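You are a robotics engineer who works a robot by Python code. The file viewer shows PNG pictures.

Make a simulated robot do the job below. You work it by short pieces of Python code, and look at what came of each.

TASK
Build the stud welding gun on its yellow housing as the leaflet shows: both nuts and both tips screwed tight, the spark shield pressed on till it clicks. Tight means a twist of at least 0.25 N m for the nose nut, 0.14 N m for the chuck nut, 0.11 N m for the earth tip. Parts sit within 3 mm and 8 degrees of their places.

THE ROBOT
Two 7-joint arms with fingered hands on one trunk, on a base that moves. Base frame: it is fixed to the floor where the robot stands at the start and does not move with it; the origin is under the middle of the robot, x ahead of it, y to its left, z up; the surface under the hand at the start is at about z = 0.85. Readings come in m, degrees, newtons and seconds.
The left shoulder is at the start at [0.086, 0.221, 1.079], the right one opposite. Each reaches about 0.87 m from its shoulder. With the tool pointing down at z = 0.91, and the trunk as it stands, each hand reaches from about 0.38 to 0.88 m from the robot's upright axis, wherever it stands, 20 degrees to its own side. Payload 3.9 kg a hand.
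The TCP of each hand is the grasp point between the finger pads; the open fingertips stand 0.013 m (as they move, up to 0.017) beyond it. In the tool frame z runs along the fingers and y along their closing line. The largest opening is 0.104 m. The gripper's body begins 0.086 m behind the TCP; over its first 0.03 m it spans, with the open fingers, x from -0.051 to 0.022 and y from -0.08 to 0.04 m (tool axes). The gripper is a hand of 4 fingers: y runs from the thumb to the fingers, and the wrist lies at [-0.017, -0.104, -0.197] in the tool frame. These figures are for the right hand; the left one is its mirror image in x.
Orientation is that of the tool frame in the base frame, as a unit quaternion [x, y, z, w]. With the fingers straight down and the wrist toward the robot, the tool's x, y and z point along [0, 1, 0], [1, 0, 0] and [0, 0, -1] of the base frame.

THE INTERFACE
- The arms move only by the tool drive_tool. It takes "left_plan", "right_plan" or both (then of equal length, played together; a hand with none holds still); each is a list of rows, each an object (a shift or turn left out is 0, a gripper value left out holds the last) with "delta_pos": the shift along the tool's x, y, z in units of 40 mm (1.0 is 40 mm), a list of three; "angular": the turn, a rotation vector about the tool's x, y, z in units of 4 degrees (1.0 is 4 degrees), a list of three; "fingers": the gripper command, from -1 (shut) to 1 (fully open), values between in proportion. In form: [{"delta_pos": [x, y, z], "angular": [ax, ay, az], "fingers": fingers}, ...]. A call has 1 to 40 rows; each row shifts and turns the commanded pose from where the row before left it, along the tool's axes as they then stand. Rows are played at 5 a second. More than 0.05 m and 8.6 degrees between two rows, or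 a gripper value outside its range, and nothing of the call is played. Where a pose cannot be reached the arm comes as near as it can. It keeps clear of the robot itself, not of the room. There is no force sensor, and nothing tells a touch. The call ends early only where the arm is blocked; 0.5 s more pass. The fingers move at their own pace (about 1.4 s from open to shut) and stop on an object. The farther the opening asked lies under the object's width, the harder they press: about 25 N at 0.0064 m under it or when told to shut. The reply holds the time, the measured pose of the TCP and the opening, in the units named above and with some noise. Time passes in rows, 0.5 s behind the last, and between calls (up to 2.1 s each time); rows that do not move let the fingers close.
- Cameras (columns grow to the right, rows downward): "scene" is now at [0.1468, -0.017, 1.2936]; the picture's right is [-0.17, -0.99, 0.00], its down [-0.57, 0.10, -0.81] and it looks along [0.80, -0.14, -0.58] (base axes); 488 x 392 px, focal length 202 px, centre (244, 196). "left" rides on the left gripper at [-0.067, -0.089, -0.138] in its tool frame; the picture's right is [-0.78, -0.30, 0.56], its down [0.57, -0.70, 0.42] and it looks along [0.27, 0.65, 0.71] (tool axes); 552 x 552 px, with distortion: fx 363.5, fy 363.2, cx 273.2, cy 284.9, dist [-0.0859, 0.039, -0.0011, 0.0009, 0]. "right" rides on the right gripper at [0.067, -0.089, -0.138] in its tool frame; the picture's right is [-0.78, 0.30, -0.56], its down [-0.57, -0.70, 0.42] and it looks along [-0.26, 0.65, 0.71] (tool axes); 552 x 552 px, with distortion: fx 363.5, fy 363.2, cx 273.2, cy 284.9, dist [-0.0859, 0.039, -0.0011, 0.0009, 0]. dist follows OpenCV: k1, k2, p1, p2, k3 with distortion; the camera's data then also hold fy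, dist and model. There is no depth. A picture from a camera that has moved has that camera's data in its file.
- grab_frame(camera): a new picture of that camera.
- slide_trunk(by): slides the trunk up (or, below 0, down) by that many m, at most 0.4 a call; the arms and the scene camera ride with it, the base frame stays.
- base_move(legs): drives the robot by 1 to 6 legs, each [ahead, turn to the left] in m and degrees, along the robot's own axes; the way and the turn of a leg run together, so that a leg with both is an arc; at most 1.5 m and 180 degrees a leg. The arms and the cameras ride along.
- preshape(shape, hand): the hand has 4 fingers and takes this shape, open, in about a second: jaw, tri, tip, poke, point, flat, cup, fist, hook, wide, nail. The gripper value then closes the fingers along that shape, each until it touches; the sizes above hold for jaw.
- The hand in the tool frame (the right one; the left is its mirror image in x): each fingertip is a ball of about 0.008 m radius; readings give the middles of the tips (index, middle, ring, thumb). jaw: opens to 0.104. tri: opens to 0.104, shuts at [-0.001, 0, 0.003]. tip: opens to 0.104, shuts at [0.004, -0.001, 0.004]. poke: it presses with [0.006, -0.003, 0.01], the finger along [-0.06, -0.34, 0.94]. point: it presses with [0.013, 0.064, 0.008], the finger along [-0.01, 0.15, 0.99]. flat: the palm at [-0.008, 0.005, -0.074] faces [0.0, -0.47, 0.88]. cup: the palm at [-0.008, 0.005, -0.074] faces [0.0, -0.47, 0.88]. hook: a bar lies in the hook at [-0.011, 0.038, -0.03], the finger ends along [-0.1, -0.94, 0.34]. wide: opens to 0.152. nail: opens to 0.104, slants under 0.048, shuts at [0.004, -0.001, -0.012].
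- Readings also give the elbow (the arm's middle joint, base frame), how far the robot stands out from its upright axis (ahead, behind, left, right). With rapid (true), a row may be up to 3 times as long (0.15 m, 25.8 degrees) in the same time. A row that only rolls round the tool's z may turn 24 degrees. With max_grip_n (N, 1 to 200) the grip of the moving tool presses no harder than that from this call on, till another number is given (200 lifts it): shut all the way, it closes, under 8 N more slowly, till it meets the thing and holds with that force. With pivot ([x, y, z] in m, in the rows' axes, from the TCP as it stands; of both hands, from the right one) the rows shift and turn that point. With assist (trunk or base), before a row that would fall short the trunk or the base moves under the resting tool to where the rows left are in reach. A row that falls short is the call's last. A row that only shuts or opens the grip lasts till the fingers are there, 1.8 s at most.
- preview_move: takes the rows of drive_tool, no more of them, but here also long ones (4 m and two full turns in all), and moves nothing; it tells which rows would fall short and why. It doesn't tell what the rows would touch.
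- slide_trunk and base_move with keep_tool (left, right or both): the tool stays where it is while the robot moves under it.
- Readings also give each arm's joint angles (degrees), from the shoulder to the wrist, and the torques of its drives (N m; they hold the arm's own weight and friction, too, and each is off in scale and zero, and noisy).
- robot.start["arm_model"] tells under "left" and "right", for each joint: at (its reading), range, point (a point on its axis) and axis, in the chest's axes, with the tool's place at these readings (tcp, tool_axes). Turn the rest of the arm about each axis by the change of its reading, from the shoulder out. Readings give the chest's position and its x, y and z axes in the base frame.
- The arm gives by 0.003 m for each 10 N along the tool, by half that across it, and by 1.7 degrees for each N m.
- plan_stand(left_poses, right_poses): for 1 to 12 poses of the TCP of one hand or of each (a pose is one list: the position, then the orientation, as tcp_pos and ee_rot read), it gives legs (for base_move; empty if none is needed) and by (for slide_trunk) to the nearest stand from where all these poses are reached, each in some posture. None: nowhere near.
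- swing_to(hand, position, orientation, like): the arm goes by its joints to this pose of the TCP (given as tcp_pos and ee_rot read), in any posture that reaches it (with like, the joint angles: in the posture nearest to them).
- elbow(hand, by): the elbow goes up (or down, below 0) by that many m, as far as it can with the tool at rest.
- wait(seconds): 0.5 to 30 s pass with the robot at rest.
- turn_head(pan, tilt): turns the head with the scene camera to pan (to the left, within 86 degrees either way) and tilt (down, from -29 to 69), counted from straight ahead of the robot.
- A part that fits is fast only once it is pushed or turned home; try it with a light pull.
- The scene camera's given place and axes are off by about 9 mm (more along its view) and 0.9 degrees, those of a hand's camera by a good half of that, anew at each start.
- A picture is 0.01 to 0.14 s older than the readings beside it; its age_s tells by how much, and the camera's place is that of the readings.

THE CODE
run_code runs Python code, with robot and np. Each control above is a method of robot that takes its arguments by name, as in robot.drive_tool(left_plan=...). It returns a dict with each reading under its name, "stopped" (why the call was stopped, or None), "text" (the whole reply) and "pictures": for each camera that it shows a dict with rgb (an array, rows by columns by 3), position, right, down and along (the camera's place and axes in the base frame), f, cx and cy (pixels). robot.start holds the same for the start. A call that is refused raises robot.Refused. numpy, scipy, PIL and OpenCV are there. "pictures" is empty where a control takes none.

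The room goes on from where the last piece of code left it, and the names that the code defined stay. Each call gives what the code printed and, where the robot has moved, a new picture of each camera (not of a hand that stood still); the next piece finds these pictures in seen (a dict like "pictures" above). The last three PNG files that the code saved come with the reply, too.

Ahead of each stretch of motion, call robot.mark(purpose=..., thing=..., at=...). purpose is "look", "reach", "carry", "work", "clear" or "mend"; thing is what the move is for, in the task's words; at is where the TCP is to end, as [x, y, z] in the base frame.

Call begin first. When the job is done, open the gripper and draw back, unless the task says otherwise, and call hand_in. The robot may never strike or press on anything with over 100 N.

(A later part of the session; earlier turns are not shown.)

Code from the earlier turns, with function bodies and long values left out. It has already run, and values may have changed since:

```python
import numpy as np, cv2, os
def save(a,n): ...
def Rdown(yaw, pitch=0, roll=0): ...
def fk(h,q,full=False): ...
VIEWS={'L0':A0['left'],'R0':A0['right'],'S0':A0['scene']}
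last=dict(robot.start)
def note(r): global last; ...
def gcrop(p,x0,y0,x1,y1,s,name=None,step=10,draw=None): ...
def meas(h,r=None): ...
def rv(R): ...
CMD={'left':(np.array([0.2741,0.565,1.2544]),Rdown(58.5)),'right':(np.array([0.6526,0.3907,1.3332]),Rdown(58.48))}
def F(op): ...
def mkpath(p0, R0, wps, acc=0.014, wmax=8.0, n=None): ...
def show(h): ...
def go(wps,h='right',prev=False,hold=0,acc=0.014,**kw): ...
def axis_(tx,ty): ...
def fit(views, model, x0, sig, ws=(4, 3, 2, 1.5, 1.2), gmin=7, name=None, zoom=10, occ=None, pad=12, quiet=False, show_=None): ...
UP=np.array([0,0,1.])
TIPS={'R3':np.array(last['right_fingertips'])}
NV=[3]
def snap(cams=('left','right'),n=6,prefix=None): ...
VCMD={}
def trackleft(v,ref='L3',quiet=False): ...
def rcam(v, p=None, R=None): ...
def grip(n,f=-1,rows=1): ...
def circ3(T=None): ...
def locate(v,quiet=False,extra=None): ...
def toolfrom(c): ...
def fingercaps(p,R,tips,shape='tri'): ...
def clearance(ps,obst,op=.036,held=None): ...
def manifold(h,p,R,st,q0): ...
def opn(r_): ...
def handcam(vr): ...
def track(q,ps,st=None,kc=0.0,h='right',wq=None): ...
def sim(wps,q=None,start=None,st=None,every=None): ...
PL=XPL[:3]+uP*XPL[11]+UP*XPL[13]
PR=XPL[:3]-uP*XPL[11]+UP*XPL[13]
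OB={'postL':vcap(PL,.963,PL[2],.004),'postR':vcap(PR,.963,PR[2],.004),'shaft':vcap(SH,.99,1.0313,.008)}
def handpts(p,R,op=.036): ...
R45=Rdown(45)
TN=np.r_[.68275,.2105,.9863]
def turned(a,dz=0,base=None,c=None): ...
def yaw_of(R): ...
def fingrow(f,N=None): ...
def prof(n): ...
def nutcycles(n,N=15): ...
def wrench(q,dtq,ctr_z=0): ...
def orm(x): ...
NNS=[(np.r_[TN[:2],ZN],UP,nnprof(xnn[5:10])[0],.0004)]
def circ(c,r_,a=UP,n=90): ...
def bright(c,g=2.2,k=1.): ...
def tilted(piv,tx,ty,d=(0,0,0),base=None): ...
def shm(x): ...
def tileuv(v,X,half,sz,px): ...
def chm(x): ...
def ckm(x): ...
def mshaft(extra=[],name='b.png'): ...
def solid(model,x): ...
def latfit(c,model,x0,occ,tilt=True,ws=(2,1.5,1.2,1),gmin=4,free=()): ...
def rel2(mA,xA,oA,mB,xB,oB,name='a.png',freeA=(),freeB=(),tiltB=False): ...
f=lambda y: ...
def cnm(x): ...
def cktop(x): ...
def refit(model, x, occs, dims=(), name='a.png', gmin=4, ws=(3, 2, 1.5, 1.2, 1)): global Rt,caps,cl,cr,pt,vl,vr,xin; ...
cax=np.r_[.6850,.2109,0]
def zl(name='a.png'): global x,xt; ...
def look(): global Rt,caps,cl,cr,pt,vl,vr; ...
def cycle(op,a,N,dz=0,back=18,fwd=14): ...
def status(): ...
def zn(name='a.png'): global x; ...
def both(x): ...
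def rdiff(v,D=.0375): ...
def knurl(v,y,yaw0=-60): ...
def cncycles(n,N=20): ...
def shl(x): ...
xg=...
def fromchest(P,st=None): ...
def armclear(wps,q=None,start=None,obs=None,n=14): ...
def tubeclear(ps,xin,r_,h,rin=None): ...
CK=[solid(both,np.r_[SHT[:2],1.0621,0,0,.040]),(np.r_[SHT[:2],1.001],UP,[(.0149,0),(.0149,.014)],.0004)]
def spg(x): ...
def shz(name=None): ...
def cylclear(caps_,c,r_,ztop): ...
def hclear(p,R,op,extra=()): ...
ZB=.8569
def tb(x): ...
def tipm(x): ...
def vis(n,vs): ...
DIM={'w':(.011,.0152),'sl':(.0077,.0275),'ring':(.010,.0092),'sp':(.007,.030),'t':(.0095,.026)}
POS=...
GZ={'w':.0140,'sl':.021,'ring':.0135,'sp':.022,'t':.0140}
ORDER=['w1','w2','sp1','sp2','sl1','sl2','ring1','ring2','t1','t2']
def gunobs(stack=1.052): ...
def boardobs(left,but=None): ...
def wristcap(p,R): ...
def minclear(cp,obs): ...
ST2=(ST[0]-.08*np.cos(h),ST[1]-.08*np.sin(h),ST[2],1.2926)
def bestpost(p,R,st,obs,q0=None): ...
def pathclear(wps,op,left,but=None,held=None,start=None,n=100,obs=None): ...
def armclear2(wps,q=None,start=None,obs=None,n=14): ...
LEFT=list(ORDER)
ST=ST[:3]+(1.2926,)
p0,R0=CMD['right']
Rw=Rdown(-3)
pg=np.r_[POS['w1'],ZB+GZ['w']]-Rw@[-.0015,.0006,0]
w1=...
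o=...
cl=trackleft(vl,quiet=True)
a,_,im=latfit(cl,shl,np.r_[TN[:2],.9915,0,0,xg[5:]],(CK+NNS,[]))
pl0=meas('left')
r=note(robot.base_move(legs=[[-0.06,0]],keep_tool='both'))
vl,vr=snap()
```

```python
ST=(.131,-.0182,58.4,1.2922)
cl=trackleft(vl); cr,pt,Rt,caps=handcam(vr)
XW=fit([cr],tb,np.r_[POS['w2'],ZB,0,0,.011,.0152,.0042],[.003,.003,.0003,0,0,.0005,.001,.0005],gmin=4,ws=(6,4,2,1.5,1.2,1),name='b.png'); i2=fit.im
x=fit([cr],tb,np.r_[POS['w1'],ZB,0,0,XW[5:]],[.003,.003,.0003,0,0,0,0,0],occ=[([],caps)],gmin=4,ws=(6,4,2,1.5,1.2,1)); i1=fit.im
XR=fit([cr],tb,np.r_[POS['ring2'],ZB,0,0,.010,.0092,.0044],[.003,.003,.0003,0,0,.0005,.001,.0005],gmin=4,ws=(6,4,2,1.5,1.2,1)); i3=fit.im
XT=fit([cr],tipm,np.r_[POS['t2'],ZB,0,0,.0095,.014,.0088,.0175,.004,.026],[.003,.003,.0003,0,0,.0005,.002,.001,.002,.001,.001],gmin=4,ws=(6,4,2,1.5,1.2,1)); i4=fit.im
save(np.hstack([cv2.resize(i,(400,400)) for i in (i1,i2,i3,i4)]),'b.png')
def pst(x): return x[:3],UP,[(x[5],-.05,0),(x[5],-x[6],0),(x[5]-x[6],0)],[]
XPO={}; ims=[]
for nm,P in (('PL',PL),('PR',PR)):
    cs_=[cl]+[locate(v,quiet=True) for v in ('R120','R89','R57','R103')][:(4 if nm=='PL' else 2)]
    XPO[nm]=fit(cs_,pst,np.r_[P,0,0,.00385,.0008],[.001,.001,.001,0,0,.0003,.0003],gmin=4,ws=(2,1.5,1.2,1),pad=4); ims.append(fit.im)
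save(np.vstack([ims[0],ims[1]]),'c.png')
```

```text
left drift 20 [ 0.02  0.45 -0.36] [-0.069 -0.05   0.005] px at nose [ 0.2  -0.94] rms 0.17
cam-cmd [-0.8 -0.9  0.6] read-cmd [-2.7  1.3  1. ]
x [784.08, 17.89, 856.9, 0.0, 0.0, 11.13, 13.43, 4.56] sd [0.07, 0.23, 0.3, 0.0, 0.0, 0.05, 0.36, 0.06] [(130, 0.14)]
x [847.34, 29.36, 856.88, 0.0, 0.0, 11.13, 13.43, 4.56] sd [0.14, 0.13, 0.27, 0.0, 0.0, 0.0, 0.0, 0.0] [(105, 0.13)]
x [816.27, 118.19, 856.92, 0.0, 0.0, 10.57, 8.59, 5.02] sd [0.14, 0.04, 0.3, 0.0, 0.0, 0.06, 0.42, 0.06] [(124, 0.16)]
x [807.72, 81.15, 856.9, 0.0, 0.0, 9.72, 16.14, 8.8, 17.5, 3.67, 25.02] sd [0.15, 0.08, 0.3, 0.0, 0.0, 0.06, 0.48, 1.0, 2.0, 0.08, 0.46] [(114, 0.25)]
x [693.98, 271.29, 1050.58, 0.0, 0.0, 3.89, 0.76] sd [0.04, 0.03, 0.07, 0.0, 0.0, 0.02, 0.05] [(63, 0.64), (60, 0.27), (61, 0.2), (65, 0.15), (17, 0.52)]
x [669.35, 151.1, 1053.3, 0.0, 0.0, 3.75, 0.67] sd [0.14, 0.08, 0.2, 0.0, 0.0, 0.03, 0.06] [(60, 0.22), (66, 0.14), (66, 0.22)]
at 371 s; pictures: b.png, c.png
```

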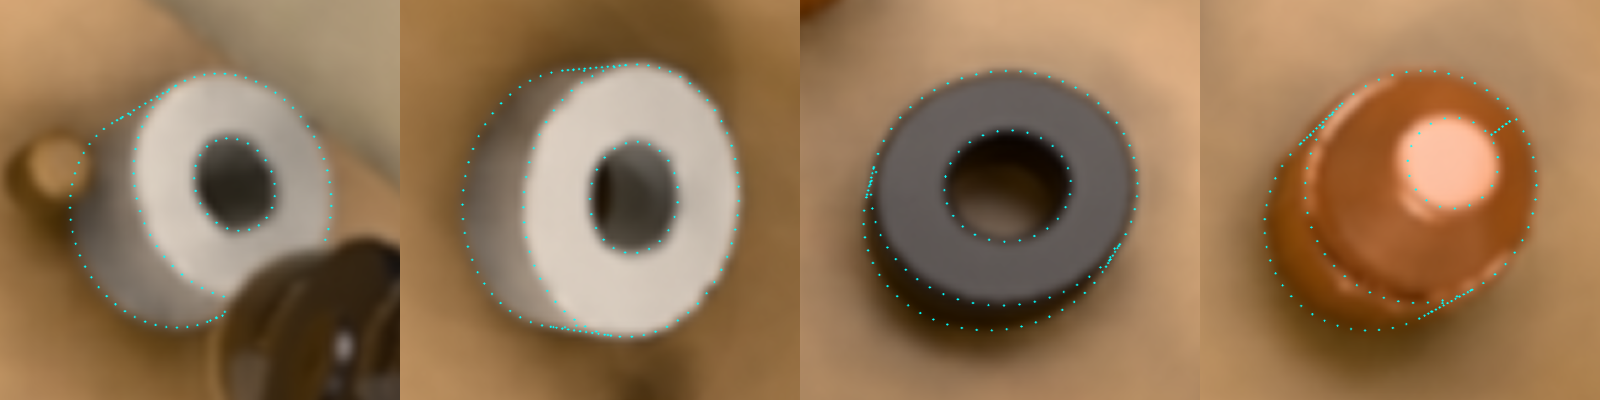

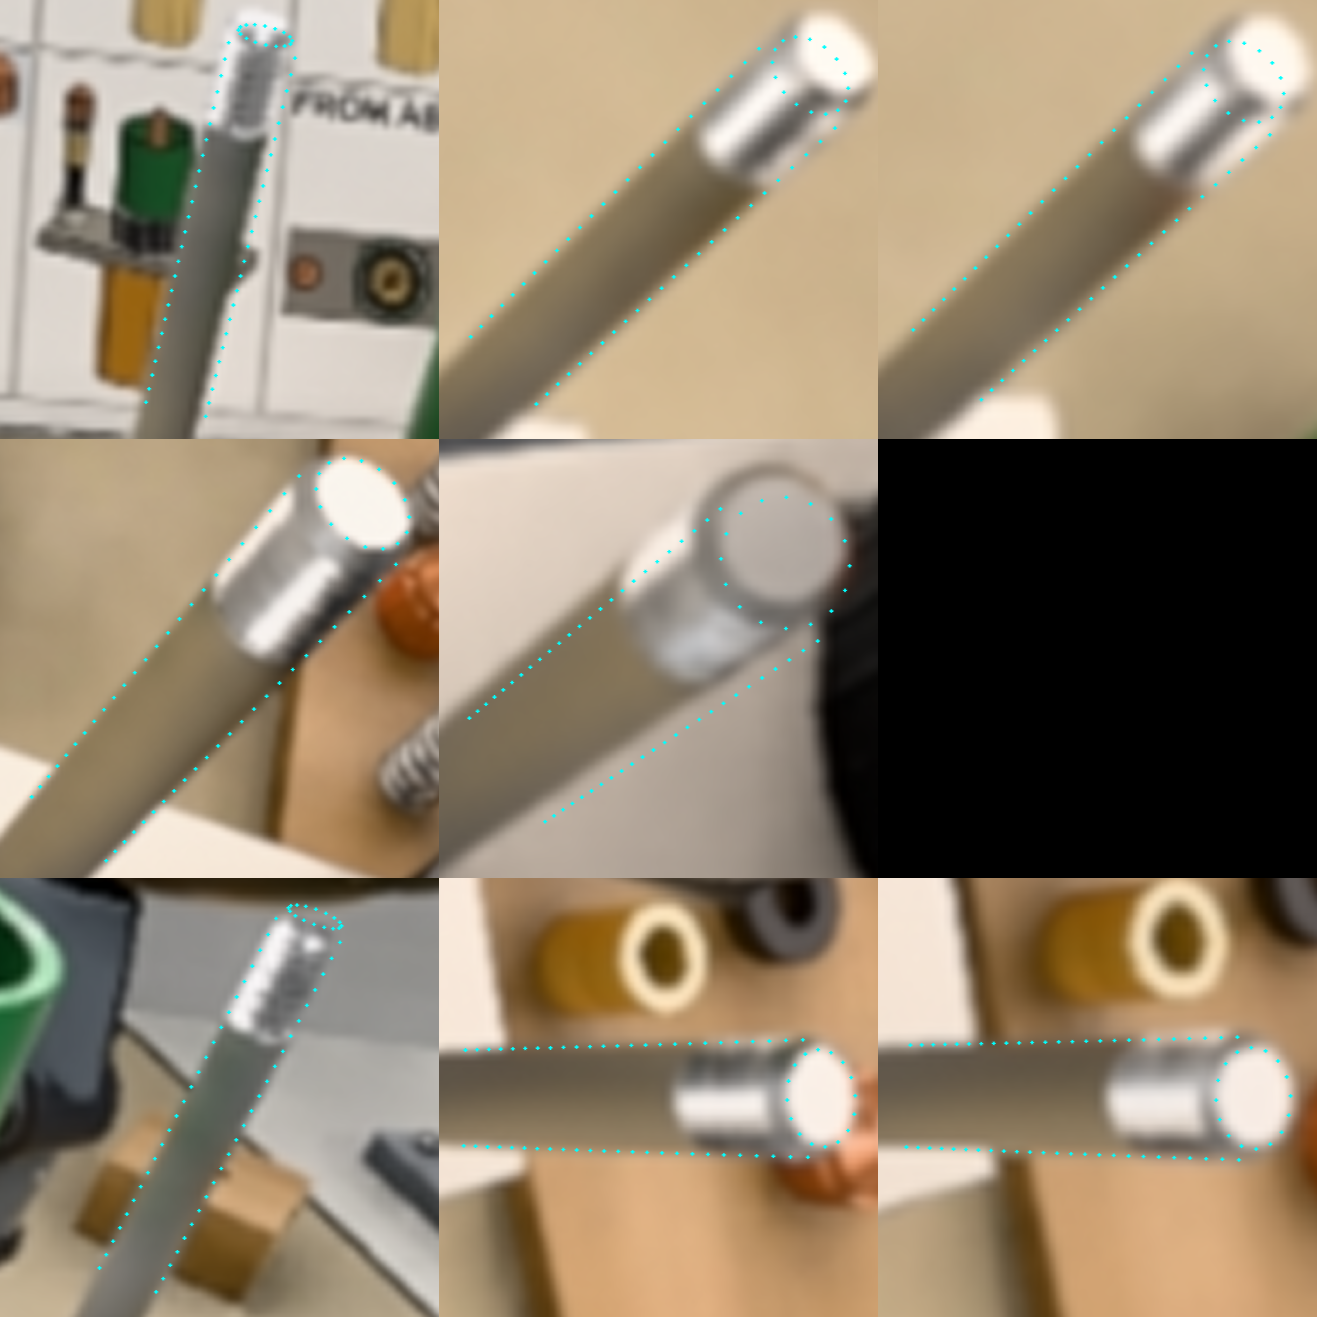

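```python
for k in (42,44,74,86,92,118,NV[0]-1,NV[0]):
    c=trackleft('L%d'%k,quiet=True); o=[]
    for P in (PL,PR):
        a,l,_=latfit(c,pst,np.r_[P,0,0,.00385,.0008],([],[]),tilt=True,ws=(3,2,1.5,1.2,1)); o.append('lat %.2f z %.2f tilt %.2f'%(l@(a[:2]-P[:2])*1e3,a[2]*1e3,np.degrees(l@a[3:5])))
    print(k,o)
for k in (39,40,41,45,48,52,76,85,89,93,99,120,123):
    v='R%d'%k; c=locate(v,quiet=True); o=[]
    for P in (PL,PR):
        a,l,_=latfit(c,pst,np.r_[P,0,0,.00385,.0008],([],fingercaps(*toolfrom(c),TIPS[v],'tri')),tilt=True,ws=(5,3,2,1.5,1.2,1)); o.append('l %s lat %.2f z %.2f tilt %.2f'%(np.round(l,2),l@(a[:2]-P[:2])*1e3,a[2]*1e3,np.degrees(l@a[3:5])))
    print(v,o)
```

```text
42 ['lat -0.18 z 1051.77 tilt 0.00', 'lat 0.12 z 1051.70 tilt 0.00']
44 ['lat -0.38 z 1051.48 tilt 0.00', 'lat 0.01 z 1051.51 tilt 0.00']
74 ['lat 0.71 z 1050.57 tilt 0.00', 'lat -1.49 z 1051.02 tilt 0.00']
86 ['lat 0.63 z 1050.60 tilt 0.00', 'lat -1.51 z 1051.18 tilt 0.00']
92 ['lat 0.60 z 1052.54 tilt 0.00', 'lat -1.45 z 1051.05 tilt 0.00']
118 ['lat 0.63 z 1052.58 tilt 0.00', 'lat -1.49 z 1051.12 tilt 0.00']
127 ['lat 0.63 z 1052.55 tilt 0.00', 'lat -1.37 z 1051.17 tilt 0.00']
128 ['lat 0.66 z 1052.50 tilt 0.00', 'lat -1.41 z 1051.14 tilt 0.00']
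R39 ['l [0.36 0.93] lat 0.23 z 1051.72 tilt 0.00', 'l [0.92 0.38] lat 0.00 z 1051.94 tilt 0.00']
R40 ['l [0.36 0.93] lat -0.36 z 1051.89 tilt 0.00', 'l [0.92 0.38] lat 0.00 z 1051.94 tilt 0.00']
R41 ['l [0.36 0.93] lat 0.10 z 1051.87 tilt 0.00', 'l [0.92 0.38] lat 0.00 z 1051.94 tilt 0.00']
R45 ['l [-0.51  0.86] lat 0.51 z 1052.01 tilt 0.00', 'l [0.43 0.9 ] lat 0.73 z 1051.94 tilt 0.00']
R48 ['l [-0.52  0.85] lat 0.42 z 1052.12 tilt 0.00', 'l [0.43 0.9 ] lat 0.71 z 1051.69 tilt 0.00']
R52 ['l [-0.53  0.85] lat 0.19 z 1052.23 tilt 0.00', 'l [0.41 0.91] lat 0.52 z 1051.86 tilt 0.00']
R76 ['l [-0.51  0.86] lat -1.33 z 1053.91 tilt 0.00', 'l [0.43 0.91] lat 0.10 z 1048.60 tilt 0.00']
R85 ['l [-0.52  0.85] lat -1.41 z 1053.09 tilt 0.00', 'l [0.45 0.9 ] lat -0.02 z 1049.07 tilt 0.00']
R89 ['l [-0.51  0.86] lat -1.21 z 1054.60 tilt 0.00', 'l [0.42 0.91] lat 0.25 z 1048.64 tilt 0.00']
no landmarks
R93 ['l [-0.7  -0.72] lat 0.00 z 1051.94 tilt 0.00', 'l [-0.44 -0.9 ] lat 0.00 z 1051.94 tilt 0.00']
R99 ['l [-0.57  0.82] lat -1.54 z 1053.38 tilt 0.00', 'l [0.35 0.94] lat 0.25 z 1048.71 tilt 0.00']
R120 ['l [-0.52  0.86] lat -1.27 z 1054.16 tilt 0.00', 'l [0.42 0.91] lat 0.19 z 1048.74 tilt 0.00']
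R123 ['l [-0.52  0.86] lat -1.39 z 1053.98 tilt 0.00', 'l [0.44 0.9 ] lat 0.01 z 1053.26 tilt 0.00']
at 371 s; pictures: none, as the robot has not moved
```

```python
PL=np.array([.6949,.27175,1.0517]); PR=np.array([.6705,.1495,1.0517])
OB['postL']=(np.r_[PL[:2],.96],PL,.004); OB['postR']=(np.r_[PR[:2],.96],PR,.004); OB2={k:OB[k] for k in ('postL','postR')}
v0='R%d'%(NV[0]-1); p_,R_=VCMD[v0]; c0=rcam(v0,p_+[0,0,.0005],R_)
x0=fit([c0],tb,np.r_[POS['w1'],ZB,0,0,XW[5:]],[.003,.003,.0003,0,0,0,0,0],occ=[([],caps)],gmin=4,ws=(6,4,2,1.5,1.2,1))
pg=np.r_[(x[:2]+x0[:2])/2,ZB+.0133]-Rw@[-.0015,.0006,0]
r=go([dict(p=pg+[0,0,.022],R=Rw,v=.015,r=.007),dict(p=pg,R=Rw,v=.012)])
grip(10); print(circ3())
vl,vr=snap(); cr,pt,Rt,caps=handcam(vr)
x=fit([cr],tb,x,[.003,.003,.0003,.02,.02,0,0,0],occ=[([],caps)],name='a.png',gmin=4)
xin=Rt.T@(x[:3]-pt); ain=Rt.T@axis_(*x[3:5]); print('xin',xin*1e3)
```

```text
x [846.81, 30.24, 856.93, 0.0, 0.0, 11.13, 13.43, 4.56] sd [0.14, 0.13, 0.27, 0.0, 0.0, 0.0, 0.0, 0.0] [(113, 0.16)]
right t 372.1 tcp [0.8453 0.0323 0.8722] off mm [-1.3  1.   2. ] rot [-0.09 -0.24 -0.16] open 0.0281 q [50.6, 99.0, -93.7, 93.7, -132.3, 40.2, -76.5] trunk 1.2929
   tips [[8.4, 22.6, 3.4], [-11.5, 21.8, 3.8], [-30.3, -7.0, -53.6], [0.4, -23.2, 2.7]] tq [7.03, 9.32, 5.2, -2.21, 0.05, 0.09, 0.03]
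right t 373.6 tcp [0.844  0.0331 0.8728] off mm [-2.6  1.8  2.6] rot [0.   0.   0.08] open 0.0114 q [50.7, 99.0, -93.7, 93.8, -132.1, 40.2, -76.6] trunk 1.2928
   tips [[8.5, 12.6, 4.2], [-11.2, 12.6, 4.4], [-29.9, -7.1, -58.9], [-1.4, -17.0, 2.5]] tq [7.22, 10.36, 5.06, -2.87, -0.25, 0.21, 0.05]
(array([-0.00135   , -0.00056115,  0.0037    ]), np.float64(0.016438927390551555))
cam-cmd [-1.5  0.5  2.4] read-cmd [-2.6  1.8  2.6]
x [847.44, 27.8, 856.89, 11.79, 20.98, 11.13, 13.43, 4.56] sd [0.26, 0.21, 0.29, 11.34, 8.69, 0.0, 0.0, 0.0] [(65, 0.21)]
xin [-3.478331    1.04523391 14.97691081]
at 374 s; pictures: scene, right, a.png
```

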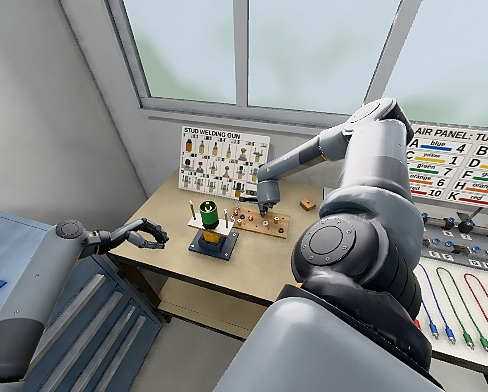

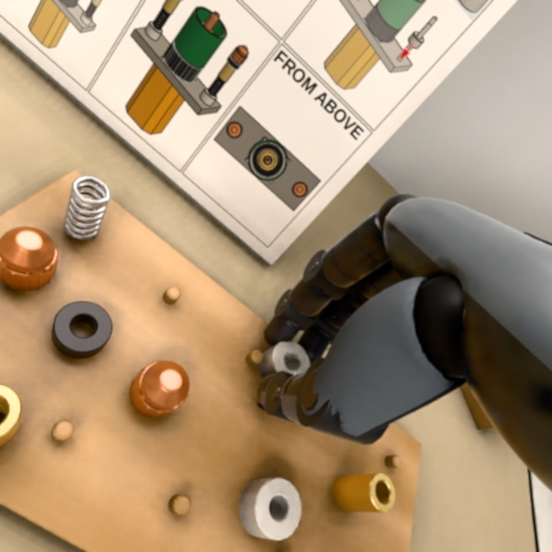

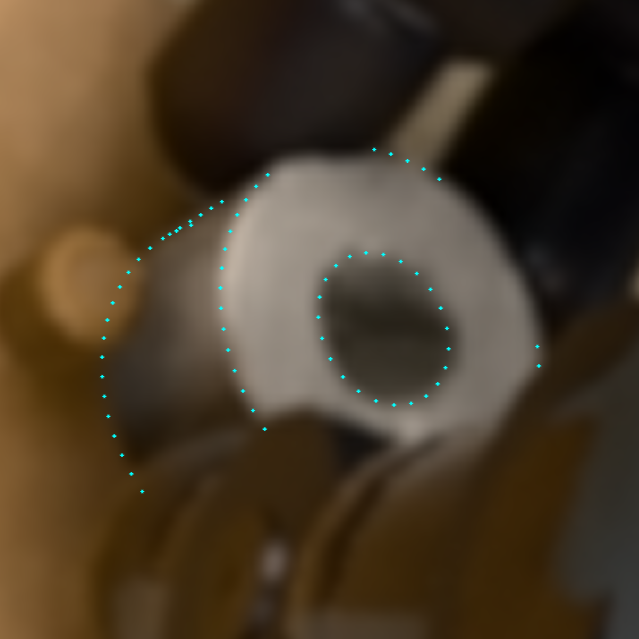

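```python
OFF={'L':np.array([-.0013,-.0003]),'R':np.array([-.0013,-.0003])}
def carry(P,side,hz=.009,yawp=45,thing='',zend=None,via=None,check=True,pre=None):
    p0,R0=CMD['right']; y0=yaw_of(R0); Rp=Rdown(yawp); ph=np.r_[P[:2]-OFF[side]-(Rp@xin)[:2],P[2]+hz+xin[2]-.0005]
    zt=max(1.0625+xin[2]+.018,ph[2]+.022)
    via=via or ([.80,.17] if side=='L' else [.775,.075])
    w=[dict(p=p0+[0,0,.014],R=R0,v=.008,r=.003),dict(p=p0+[0,0,.06],R=R0,v=.035,r=.025)]+(pre or [])+[dict(p=np.r_[via,zt-.012],R=Rdown(y0+(yawp-y0)*.55),r=.05),dict(p=np.r_[ph[:2]+[.003,0],zt],R=Rp,r=.02),dict(p=ph,R=Rp,v=.012)]
    sim(w+[dict(p=ph-[0,0,.02],R=Rp)]); cc=pathclear(w,last['right_opening'],LEFT,held=(xin[2],.011),obs=gunobs()[:2]+[('PL',PL,.004,1.052),('PR',PR,.004,1.052)]+gunobs()[4:]); ac=armclear2(w); print(cc,ac)
    if check: assert min(v for k,v in cc.items() if k!='P'+side)>6 and ac>10
    robot.mark(purpose='carry',thing=thing,at=[float(ph[0]),float(ph[1]),float(zend or ph[2])])
    return go(w)
PSOL=lambda P:(np.r_[P[:2],.96],UP,[(.00385,0),(.00385,P[2]-.96)],.0002)
SHL=(np.r_[TN[:2],.9916],UP,[(.0277,0),(.0277,.0556)],.0003)
def mpost(model,x,P,free=(),name='a.png',ws=(3,2,1.5,1.2,1)):
    x=refit(model,x,[PSOL(P),SHL],ws=ws)
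    d,t,dz=rel2(model,x,[PSOL(P),SHL],pst,np.r_[P,0,0,.00385,.0008],[solid(model,x),SHL],freeA=free,name=name)
    return x,d,t,dz
LEFT.remove('w1'); xin=np.array([-.002,.001,.0145])
r=carry(PL,'L',thing='white spacer',zend=1.03)
x,d,t,dz=mpost(tb,x,PL,free=[(6,.001)])
```

```text
end q [  63   97  -71  111 -113   51 -124] least margin 32 j5 at 0/72 max err 0.0000 min|q6| 40
{'shield': 26, 'chuck': 33, 'PL': 0, 'leaf': 36} 82
right t 377.4 tcp [0.6931 0.2737 1.075 ] off mm [-1.   0.9  0.3] rot [-0.06  0.15 -0.03] open 0.0118 q [72.8, 98.7, -78.8, 112.0, -109.9, 51.9, -124.6] trunk 1.2925
   tips [[8.5, 12.6, 4.2], [-11.6, 14.4, 3.9], [-30.0, -4.0, -64.7], [0.3, -16.8, 3.5]] tq [11.56, 6.43, 8.82, -1.8, 0.37, -0.4, 0.05]
tool-cmd [-0.7  -0.79 -0.63] [ 0.09 -0.04 -0.17]
joint [ 695.97  270.39 1059.76] tilt [1.2 0.2] in tool [-2.96  0.7  14.32]
lateral [-0.8  -1.38] -> off [ 0.77 -1.31] tilt [1.67 0.69] dz [8.64 8.22] target [695.22 271.68] [1052.05 1051.7 ]
at 377 s; pictures: scene, right, a.png
```

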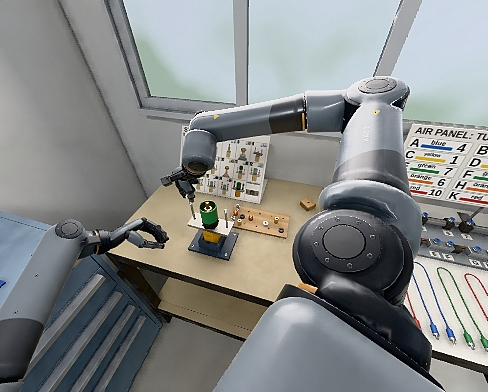

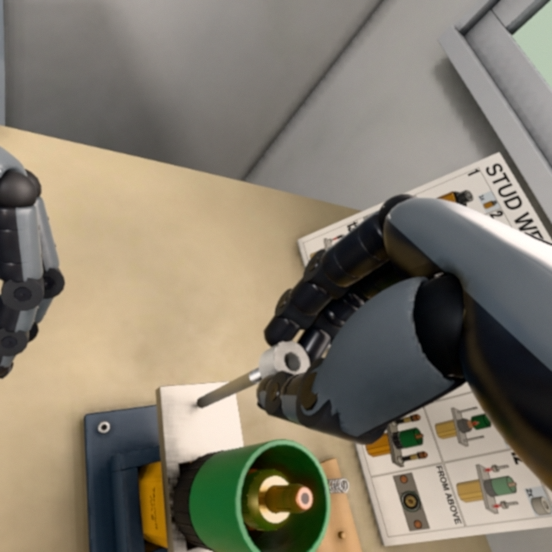

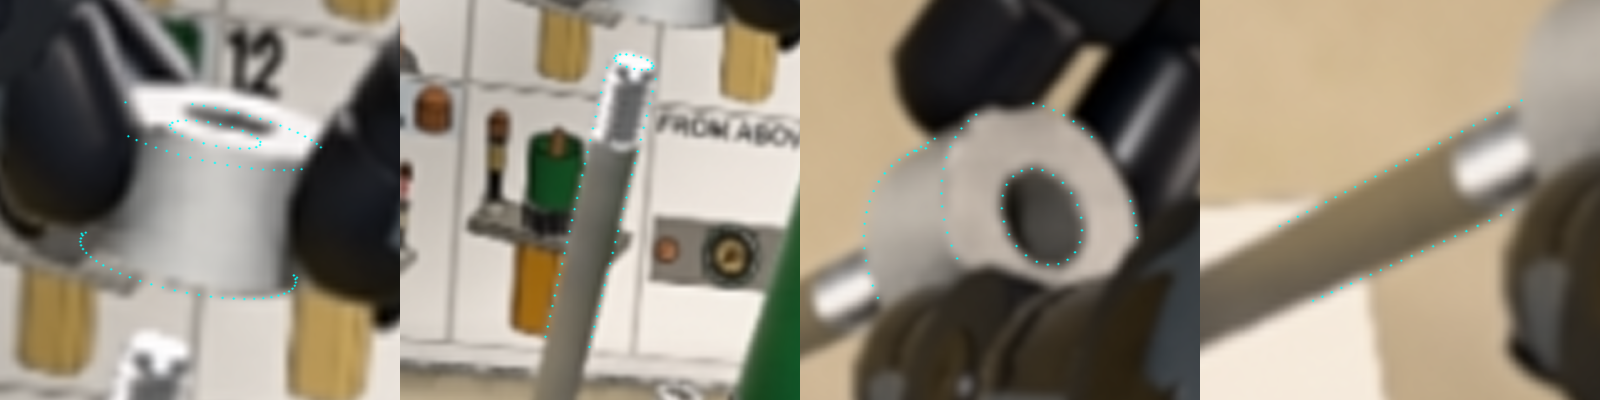

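```python
x[6]=.015; x[2]=1.0606; x[:2]+=[-.0004,-.0006]
a,l,im=latfit(cl,tb,x,([PSOL(PL)],caps),free=[(6,.0007)],ws=(1.5,1.2,1,1)); print(a*1e3)
x[6]=a[6]; x[2]=a[2]
x=fit([cl,cr],tb,x,[.001,.001,.001,.03,.03,0,0,0],occ=[([PSOL(PL)],caps)]*2,ws=(1.5,1.2,1,1),gmin=4,name='b.png')
d,t,dz=rel2(tb,x,[PSOL(PL),SHL],pst,np.r_[PL,0,0,.00385,.0008],[solid(tb,x),SHL])
```

```text
[ 695.72243991  270.07223818 1061.0277299    10.45332333  -15.92882672
   11.13243819   13.82390143    4.56166993]
x [694.3, 270.11, 1061.36, 20.86, 4.83, 11.13, 13.82, 4.56] sd [0.13, 0.09, 0.07, 6.14, 7.13, 0.0, 0.0, 0.0] [(95, 0.27), (82, 0.25)]
lateral [-1.48 -1.55] -> off [-0.2  -1.58] tilt [-0.82  0.52] dz [9.3  9.64] target [695.22 271.68] [1052.05 1051.7 ]
at 377 s; pictures: b.png, a.png
```

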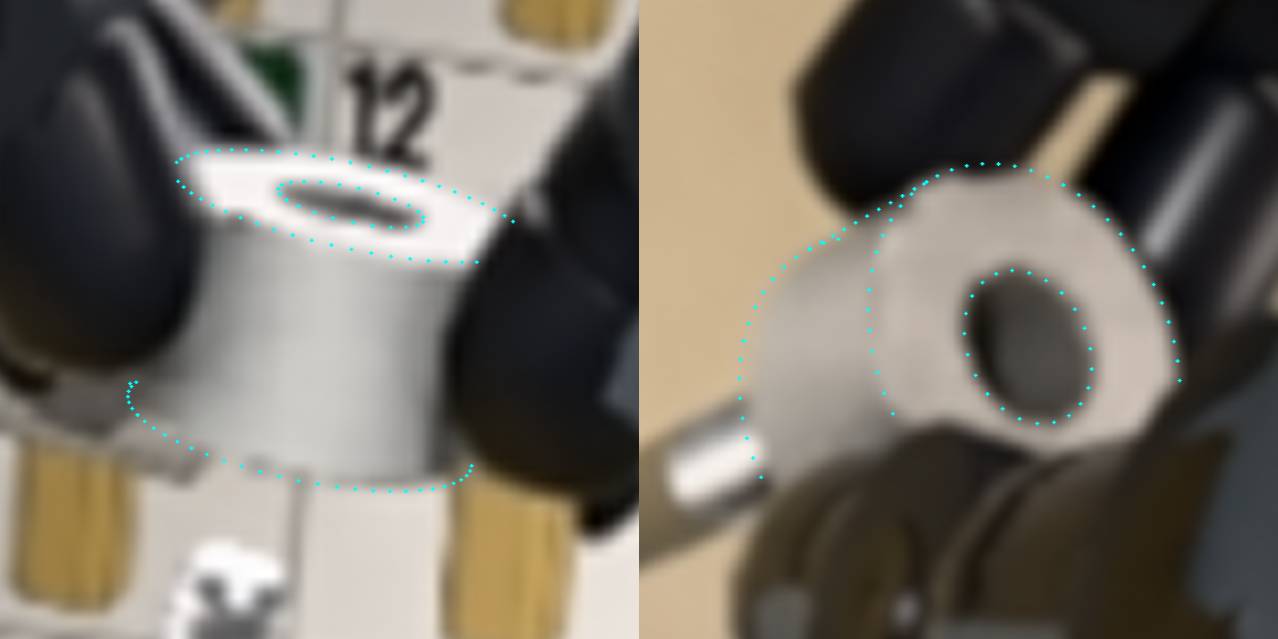

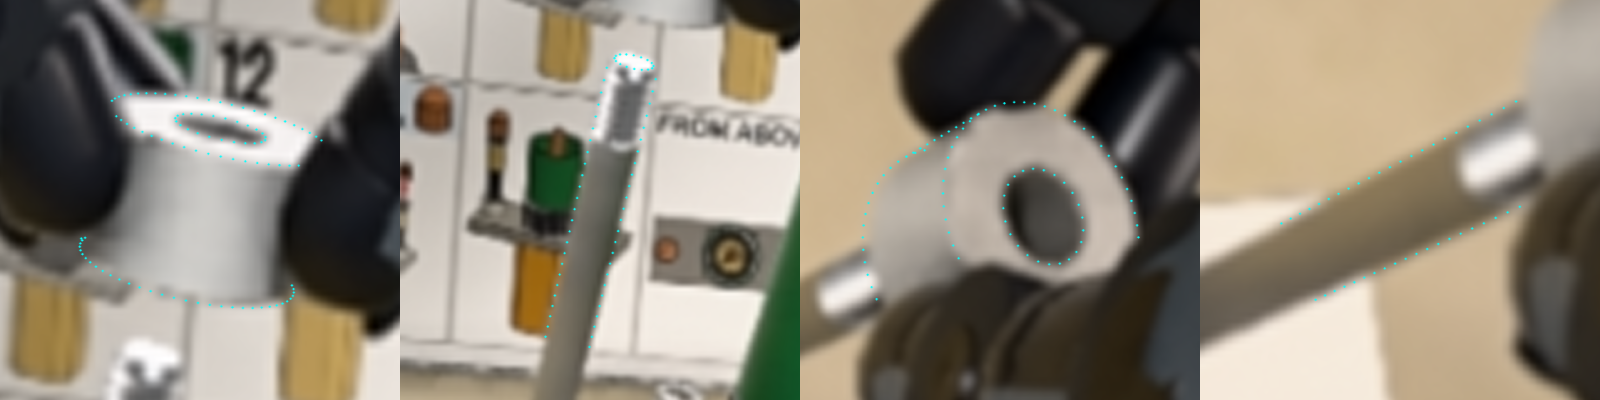

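```python
def setin():
    global xin,ain
    xin=Rt.T@(x[:3]-pt); ain=Rt.T@axis_(*x[3:5])
def nudge(d,dz,t=(0,0),v=.003):
    p,R=CMD['right']; p1,R1=tilted(p+R@xin,-np.degrees(t[0]),-np.degrees(t[1]),(-d[0],-d[1],-min(.002,dz*.4)))
    return go([dict(p=p1,R=R1,v=v,w=1.5,r=.0007),dict(p=p1-[0,0,dz-min(.002,dz*.4)],R=R1,v=v)])
setin(); XWD=x[5:].copy()
nudge([-.0004,-.00155],.0063)
x,d,t,dz=mpost(tb,x,PL,ws=(2,1.5,1.2,1))
```

```text
right t 378.3 tcp [0.6934 0.2751 1.0691] off mm [-1.1  0.8  0.7] rot [-0.06  0.15 -0.03] open 0.0118 q [72.3, 97.9, -79.0, 111.6, -110.7, 51.5, -124.0] trunk 1.2925
   tips [[8.5, 12.6, 4.2], [-11.6, 14.4, 3.9], [-30.0, -4.0, -64.7], [0.3, -16.8, 3.5]] tq [11.14, 5.67, 8.52, -1.91, 0.27, -0.49, 0.11]
tool-cmd [-0.78  0.02 -0.33] [-0.01  0.03 -0.21]
joint [ 694.47  272.41 1055.4 ] tilt [1.56 0.48] in tool [-1.91 -0.79 12.66]
lateral [0.12 0.43] -> off [-0.47  0.38] tilt [0.19 0.78] dz [2.66 3.73] target [694.87 271.95] [1052.76 1051.7 ]
at 378 s; pictures: scene, right, a.png
```

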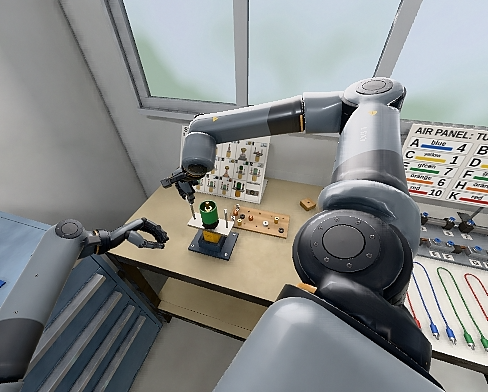

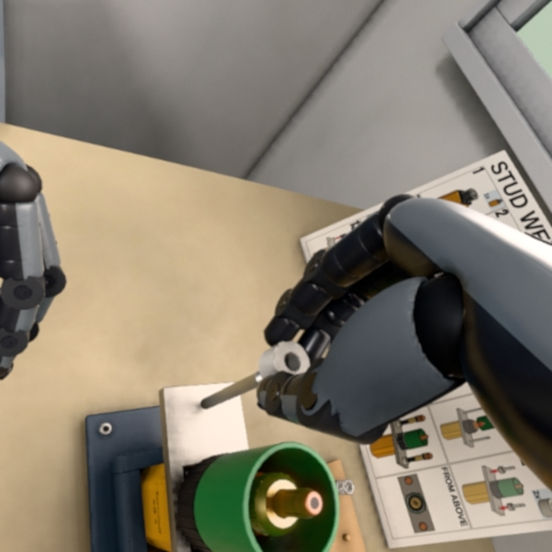

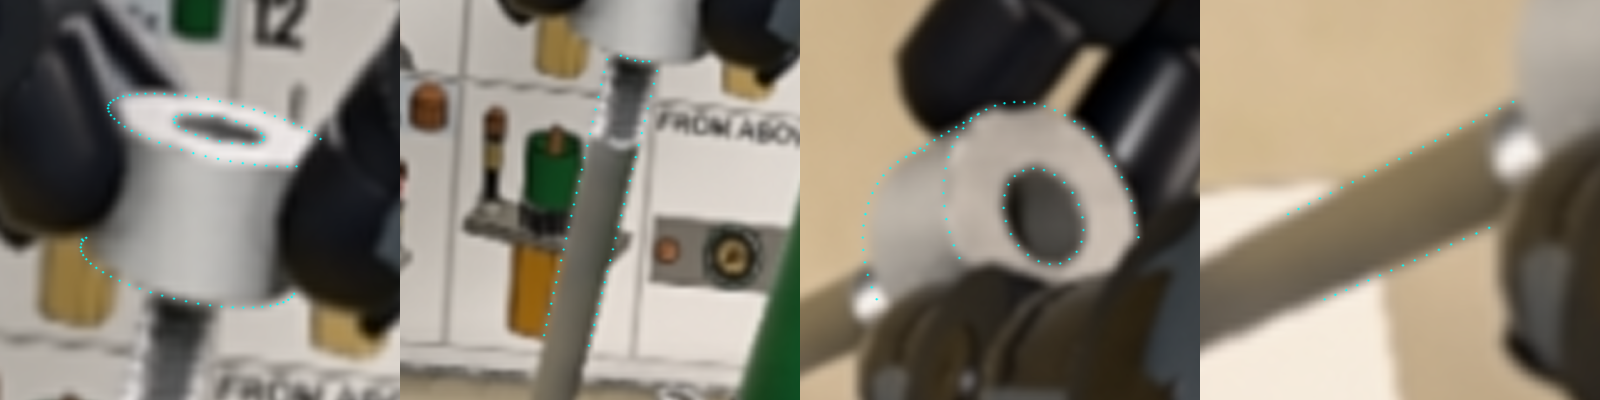

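```python
setin()
nudge([-.00035,.0003],.0075,v=.002)
x,d,t,dz=mpost(tb,x,PL,ws=(2,1.5,1.2,1))
```

```text
right t 379.7 tcp [0.6934 0.2752 1.062 ] off mm [-1.4  1.2  1.1] rot [ 0.    0.   -0.03] open 0.0118 q [71.6, 97.4, -79.3, 111.4, -111.7, 50.9, -123.3] trunk 1.2925
   tips [[8.5, 12.6, 4.2], [-11.6, 14.4, 3.9], [-30.0, -4.0, -64.7], [0.3, -16.8, 3.5]] tq [11.3, 5.76, 8.38, -2.02, 0.27, -0.47, 0.01]
tool-cmd [-0.85 -0.06 -0.17] [ 0.05 -0.02 -0.17]
joint [ 694.97  272.02 1047.84] tilt [1.5 0.7] in tool [-2.07 -0.66 12.89]
lateral [-0.01  0.24] -> off [-0.41  0.2 ] tilt [0.12 0.83] dz [-3.87 -3.86] target [695.33 271.77] [1051.7 1051.7]
at 380 s; pictures: scene, right, a.png
```

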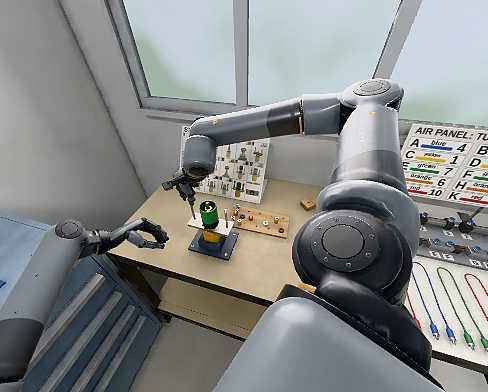

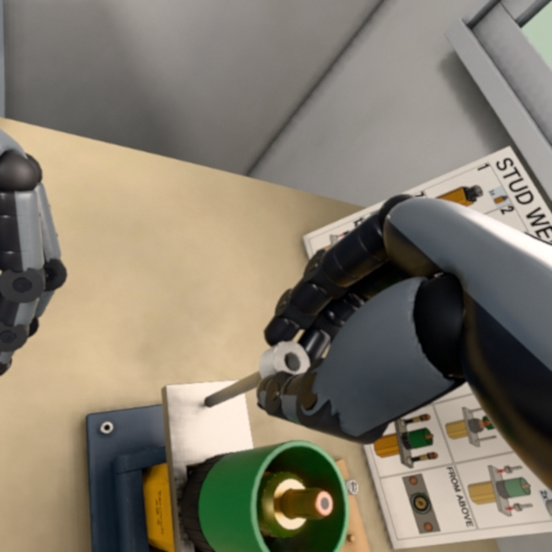

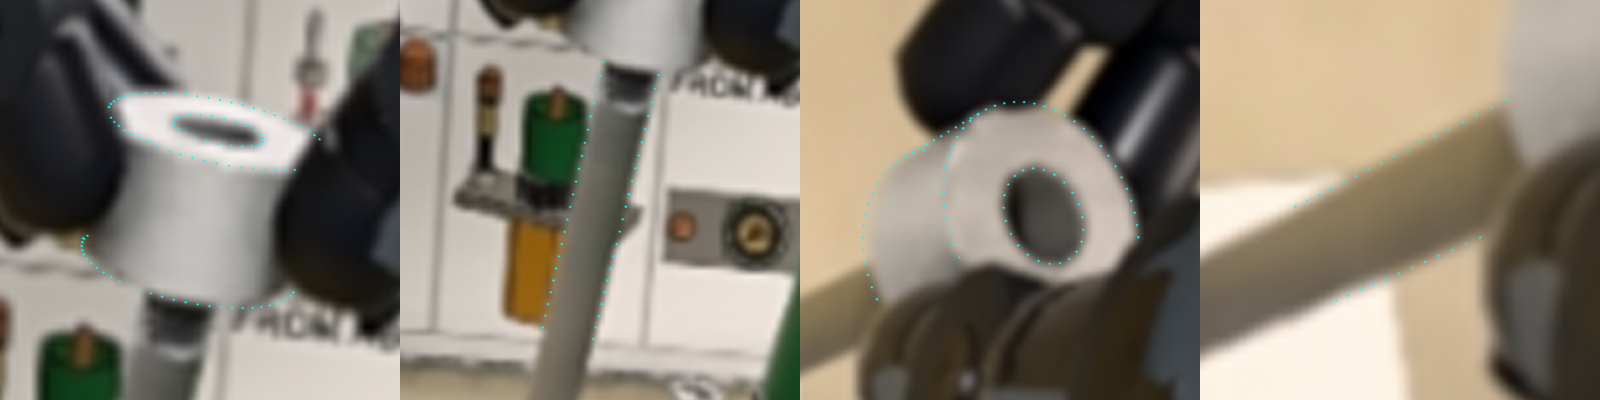

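```python
def slide(yaw1,z1,op,corr=(0,0),v=.008,chk=5):
    global cax
    p,R=CMD['right']; cax=p+R@xin; a=yaw1-yaw_of(R); dz=z1-p[2]; n=4
    w=[dict(zip('pR',turned(a*min(1,s*1.35),dz*s)),v=v,r=.002) for s in np.arange(1,n+1)/n]
    for k,ww in enumerate(w): ww['p']=ww['p']+np.r_[corr,0]*min(1,(k+1)/2)
    ps=mkpath(p,R,w,n=20)[0]; c1=min(min(o['shield'],o['chuck']) for o in [hclear(*q,last['right_opening']) for q in ps]); o=hclear(*ps[-1],op); print('clear %.1f open'%(c1*1e3),{k:round(v*1e3,1) for k,v in o.items()})
    sim(w); assert min(c1,o['shield'])*1e3>chk
    return go(w)
setin(); r=slide(12,1.032,.022)
vl,vr=snap(); i0=gcrop(VIEWS[vl],230,60,480,310,2.4)
robot.mark(purpose='clear',thing='white spacer',at=[float(PL[0]),float(PL[1]),1.085])
fingrow(F(.022)); vl,vr=snap()
save(np.hstack([i0,gcrop(VIEWS[vl],230,60,480,310,2.4)]),'a.png')
```

```text
clear 14.2 open {'shield': np.float64(14.2), 'chuck': np.float64(21.8), 'PL': np.float64(5.0), 'PR': np.float64(87.1)}
end q [  71   85  -78  109 -123   75  -86] least margin 32 j4 at 14/48 max err 0.0000 min|q6| 51
right t 381.4 tcp [0.6954 0.2746 1.0325] off mm [-0.6  0.4  0.5] rot [ 0.05 -0.48 -0.14] open 0.0095 q [71.5, 85.3, -78.3, 109.1, -123.5, 76.0, -85.2] trunk 1.2925
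   tips [[8.5, 12.6, 4.2], [-11.5, 12.9, 4.1], [-30.0, -4.0, -64.7], [-0.4, -16.6, 2.6]] tq [13.04, 5.7, 8.47, -1.61, -0.03, -0.05, 0.0]
at 383 s; pictures: scene, right, a.png
```

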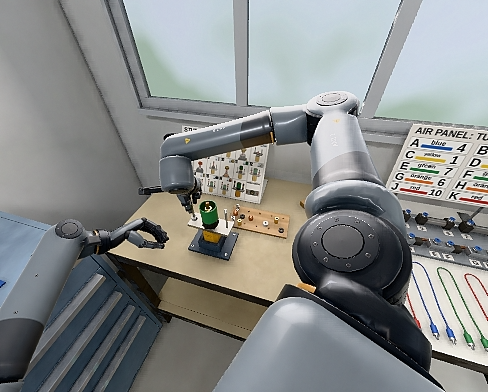

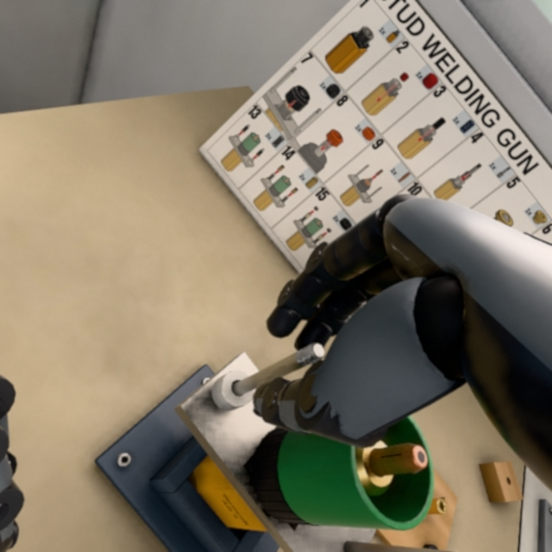

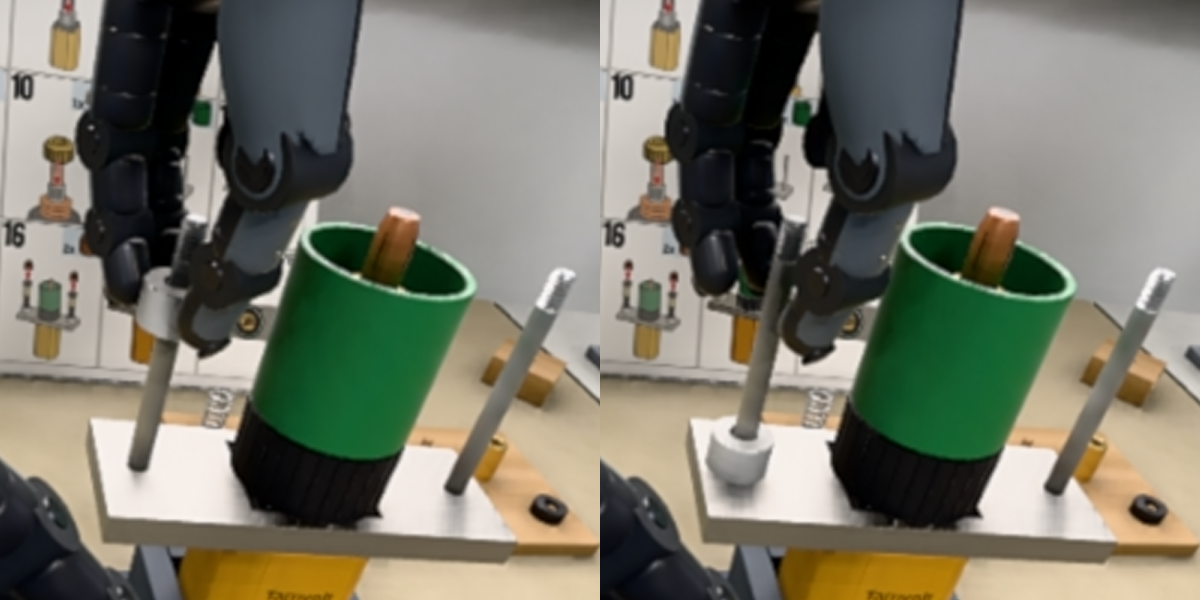

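```python
ZB2=.8582
def fetch(n,yaw,model,dims,thing,via=None,clr=.006,hov=.036,obs=None,pre=None,post=None,gc=(-.0015,.0006)):
    global x,pg,Rw,vl,vr,cr,pt,Rt,caps,cl,GC
    k=n[:-1]; p0,R0=CMD['right']; y0=yaw_of(R0); Rw=Rdown(yaw); GC=np.r_[gc,0]; pg=np.r_[POS[n],ZB2+GZ[k]]-Rw@GC; op=opn(DIM[k][0]+clr)
    zt=max(1.093,p0[2]+.035); left=p0[1]>.21
    via=via or ([.79,.17] if left else [.755,.09])
    w=[dict(p=np.r_[p0[:2],zt-.022],R=R0,v=.025,r=.008),dict(p=np.r_[p0[:2]+[.008,0],zt],R=R0,v=.035,r=.015)]+(pre or [])+[dict(p=np.r_[via,zt-.006],R=Rdown(y0+(yaw-y0)*.6),r=.05,f=F(op))]+(post or [])+[dict(p=pg+[0,0,.10],R=Rw,r=.035),dict(p=pg+[0,0,hov],R=Rw,v=.025)]
    o=obs or gunobs()[:2]+[('PL',PL,.004,1.052),('PR',PR,.004,1.052)]+STACK+gunobs()[4:]+boardobs(LEFT,n)
    q,s=sim(w+[dict(p=pg,R=Rw)]); cc=pathclear(w[1:],.026,LEFT,obs=o,start=(w[0]['p'],R0)); ac=armclear2(w+[dict(p=pg,R=Rw)],obs=o[:4]+STACK); print(cc,'arm',ac)
    assert min(cc.values())>6 and ac>8
    robot.mark(purpose='reach',thing=thing,at=pg.tolist())
    r=go(w)
    vl,vr=snap(); cr,pt,Rt,caps=handcam(vr)
    x=fit([cr],model,np.r_[POS[n],ZB2,0,0,dims],[.003,.003,.0003]+[0]*(2+len(dims)),occ=[([],caps)],gmin=4,ws=(6,4,2,1.5,1.2,1),name='a.png')
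    P=fromchest(fk('right',np.radians(last['right_joint angles']),True)[2]); print('forearm now',minclear([(P[3],P[5],.055)],o[:4]+STACK))
def take(n,model,N=10,dz=0):
    global x,pg,vl,vr,cr,pt,Rt,caps
    pg=np.r_[x[:2],ZB2+GZ[n[:-1]]+dz]-Rw@GC; p0=CMD['right'][0]
    go([dict(p=np.r_[pg[:2],p0[2]-.012],R=Rw,v=.015,r=.006),dict(p=pg,R=Rw,v=.012)])
    grip(N); print(circ3()); LEFT.remove(n)
    vl,vr=snap(); cr,pt,Rt,caps=handcam(vr)
    x=fit([cr],model,x,[.003,.003,.0003,.02,.02]+[0]*(len(x)-5),occ=[([],caps)],name='a.png',gmin=4); setin(); print('xin',xin*1e3)
STACK=[('sL',PL,.011,.978)]; GZ['w']=.0132; XWD=np.array([.0111,.014,.00456])
fetch('w2',-14,tb,XWD,'white spacer',via=[.80,.16])
```

```text
end q [  46  101  -89  106 -136   54  -60] least margin 28 j5 at 71/72 max err 0.0000 min|q6| 54
{'shield': 29, 'chuck': 33, 'PL': 13, 'PR': 23, 'sl1': 20, 'peg': 36, 'leaf': 105} arm 62
right t 386.3 tcp [0.7803 0.0211 0.9077] off mm [-2.1  0.3  0.3] rot [ 0.05 -0.25  0.19] open 0.0256 q [48.8, 106.9, -88.0, 111.3, -133.1, 55.6, -63.5] trunk 1.2925
   tips [[9.2, 23.4, 3.4], [-10.9, 22.1, 3.8], [-30.1, -7.1, -53.9], [0.7, -23.3, 4.0]] tq [7.22, 10.48, 6.25, -1.3, -0.08, 0.38, 0.07]
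cam-cmd [-0.1  0.2 -0.8] read-cmd [-2.1  0.3  0.3]
x [783.76, 19.31, 857.97, 0.0, 0.0, 11.1, 14.0, 4.56] sd [0.13, 0.15, 0.28, 0.0, 0.0, 0.0, 0.0, 0.0] [(112, 0.24)]
forearm now (np.float64(0.07333271344863762), 'PR')
at 386 s; pictures: scene, right, a.png
```

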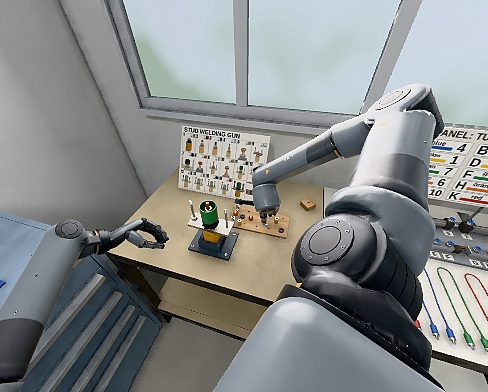

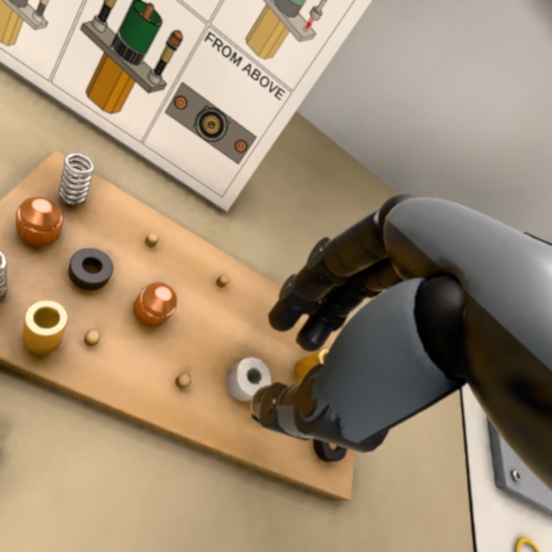

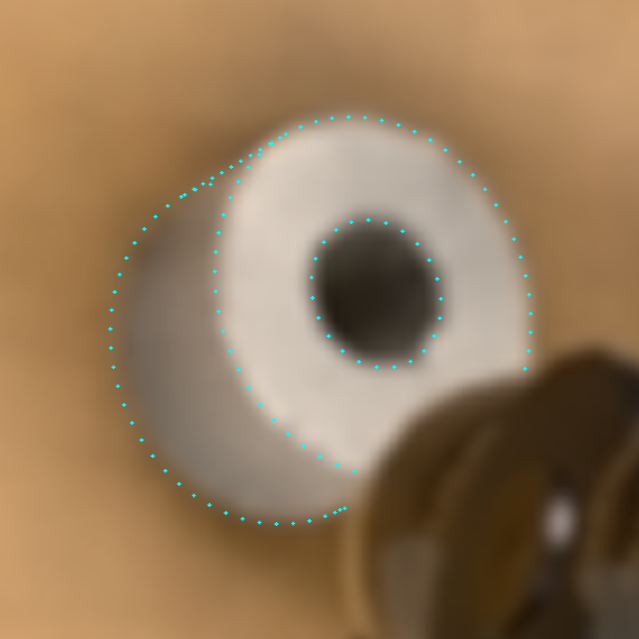

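```python
take('w2',tb)
assert .0155<circ3()[1]<.0185
xin=np.array([-.002,-.0002,.0128])
r=carry(PR,'R',thing='white spacer',zend=.985)
x,d,t,dz=mpost(tb,x,PR)
```

```text
right t 387.5 tcp [0.7823 0.021  0.8733] off mm [-1.2  0.1  1.9] rot [-0.02 -0.16  0.03] open 0.0258 q [49.3, 100.6, -92.6, 106.4, -136.7, 53.9, -59.1] trunk 1.2952
   tips [[9.2, 23.4, 3.4], [-10.9, 22.1, 3.8], [-30.1, -7.1, -53.9], [0.5, -22.9, 3.1]] tq [7.07, 9.95, 5.19, -0.59, 0.12, 0.27, 0.02]
right t 388.2 tcp [0.7828 0.0212 0.874 ] off mm [-0.7  0.3  2.6] rot [-0.02 -0.16  0.19] open 0.0116 q [49.3, 100.7, -92.6, 106.5, -136.6, 53.9, -59.2] trunk 1.2952
   tips [[7.6, 13.4, 5.1], [-10.4, 14.3, 5.0], [-30.1, -7.1, -53.9], [0.2, -19.8, 4.0]] tq [7.38, 10.48, 5.22, -1.34, -0.01, 0.3, -0.02]
(array([-0.00218469, -0.00184377,  0.0047    ]), np.float64(0.018113883766645508))
cam-cmd [0.8 0.5 2. ] read-cmd [-0.7  0.3  2.6]
x [783.49, 19.13, 857.93, 5.38, 6.84, 11.1, 14.0, 4.56] sd [0.22, 0.23, 0.29, 9.45, 7.53, 0.0, 0.0, 0.0] [(85, 0.22)]
xin [-1.74375629  0.30257118 15.00012619]
end q [  53  123  -71  130 -109   37 -125] least margin 14 j4 at 63/72 max err 0.0000 min|q6| 37
{'shield': 18, 'chuck': 28, 'PR': 0, 'plate': 23, 'leaf': 92} 55
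right t 391.6 tcp [0.6681 0.1523 1.0713] off mm [-2.4  0.9 -1.7] rot [0.04 0.11 0.18] open 0.0135 q [63.5, 124.9, -78.6, 130.5, -106.2, 39.3, -129.5] trunk 1.2937
   tips [[8.3, 12.7, 3.6], [-11.1, 13.2, 4.1], [-29.6, -4.1, -63.7], [0.5, -15.9, 3.0]] tq [5.67, 6.26, 7.08, -2.1, 0.39, -0.47, 0.12]
tool-cmd [-1.13  0.06 -0.91] [0.11 0.03 0.03]
joint [ 670.49  150.46 1058.87] tilt [1.95 0.02] in tool [-1.47  0.08 13.21]
lateral [ 0.25 -0.15] -> off [ 0.42 -0.11] tilt [1.84 0.25] dz [7.56 7.17] target [669.76 150.54] [1051.31 1051.7 ]
at 392 s; pictures: scene, right, a.png
```

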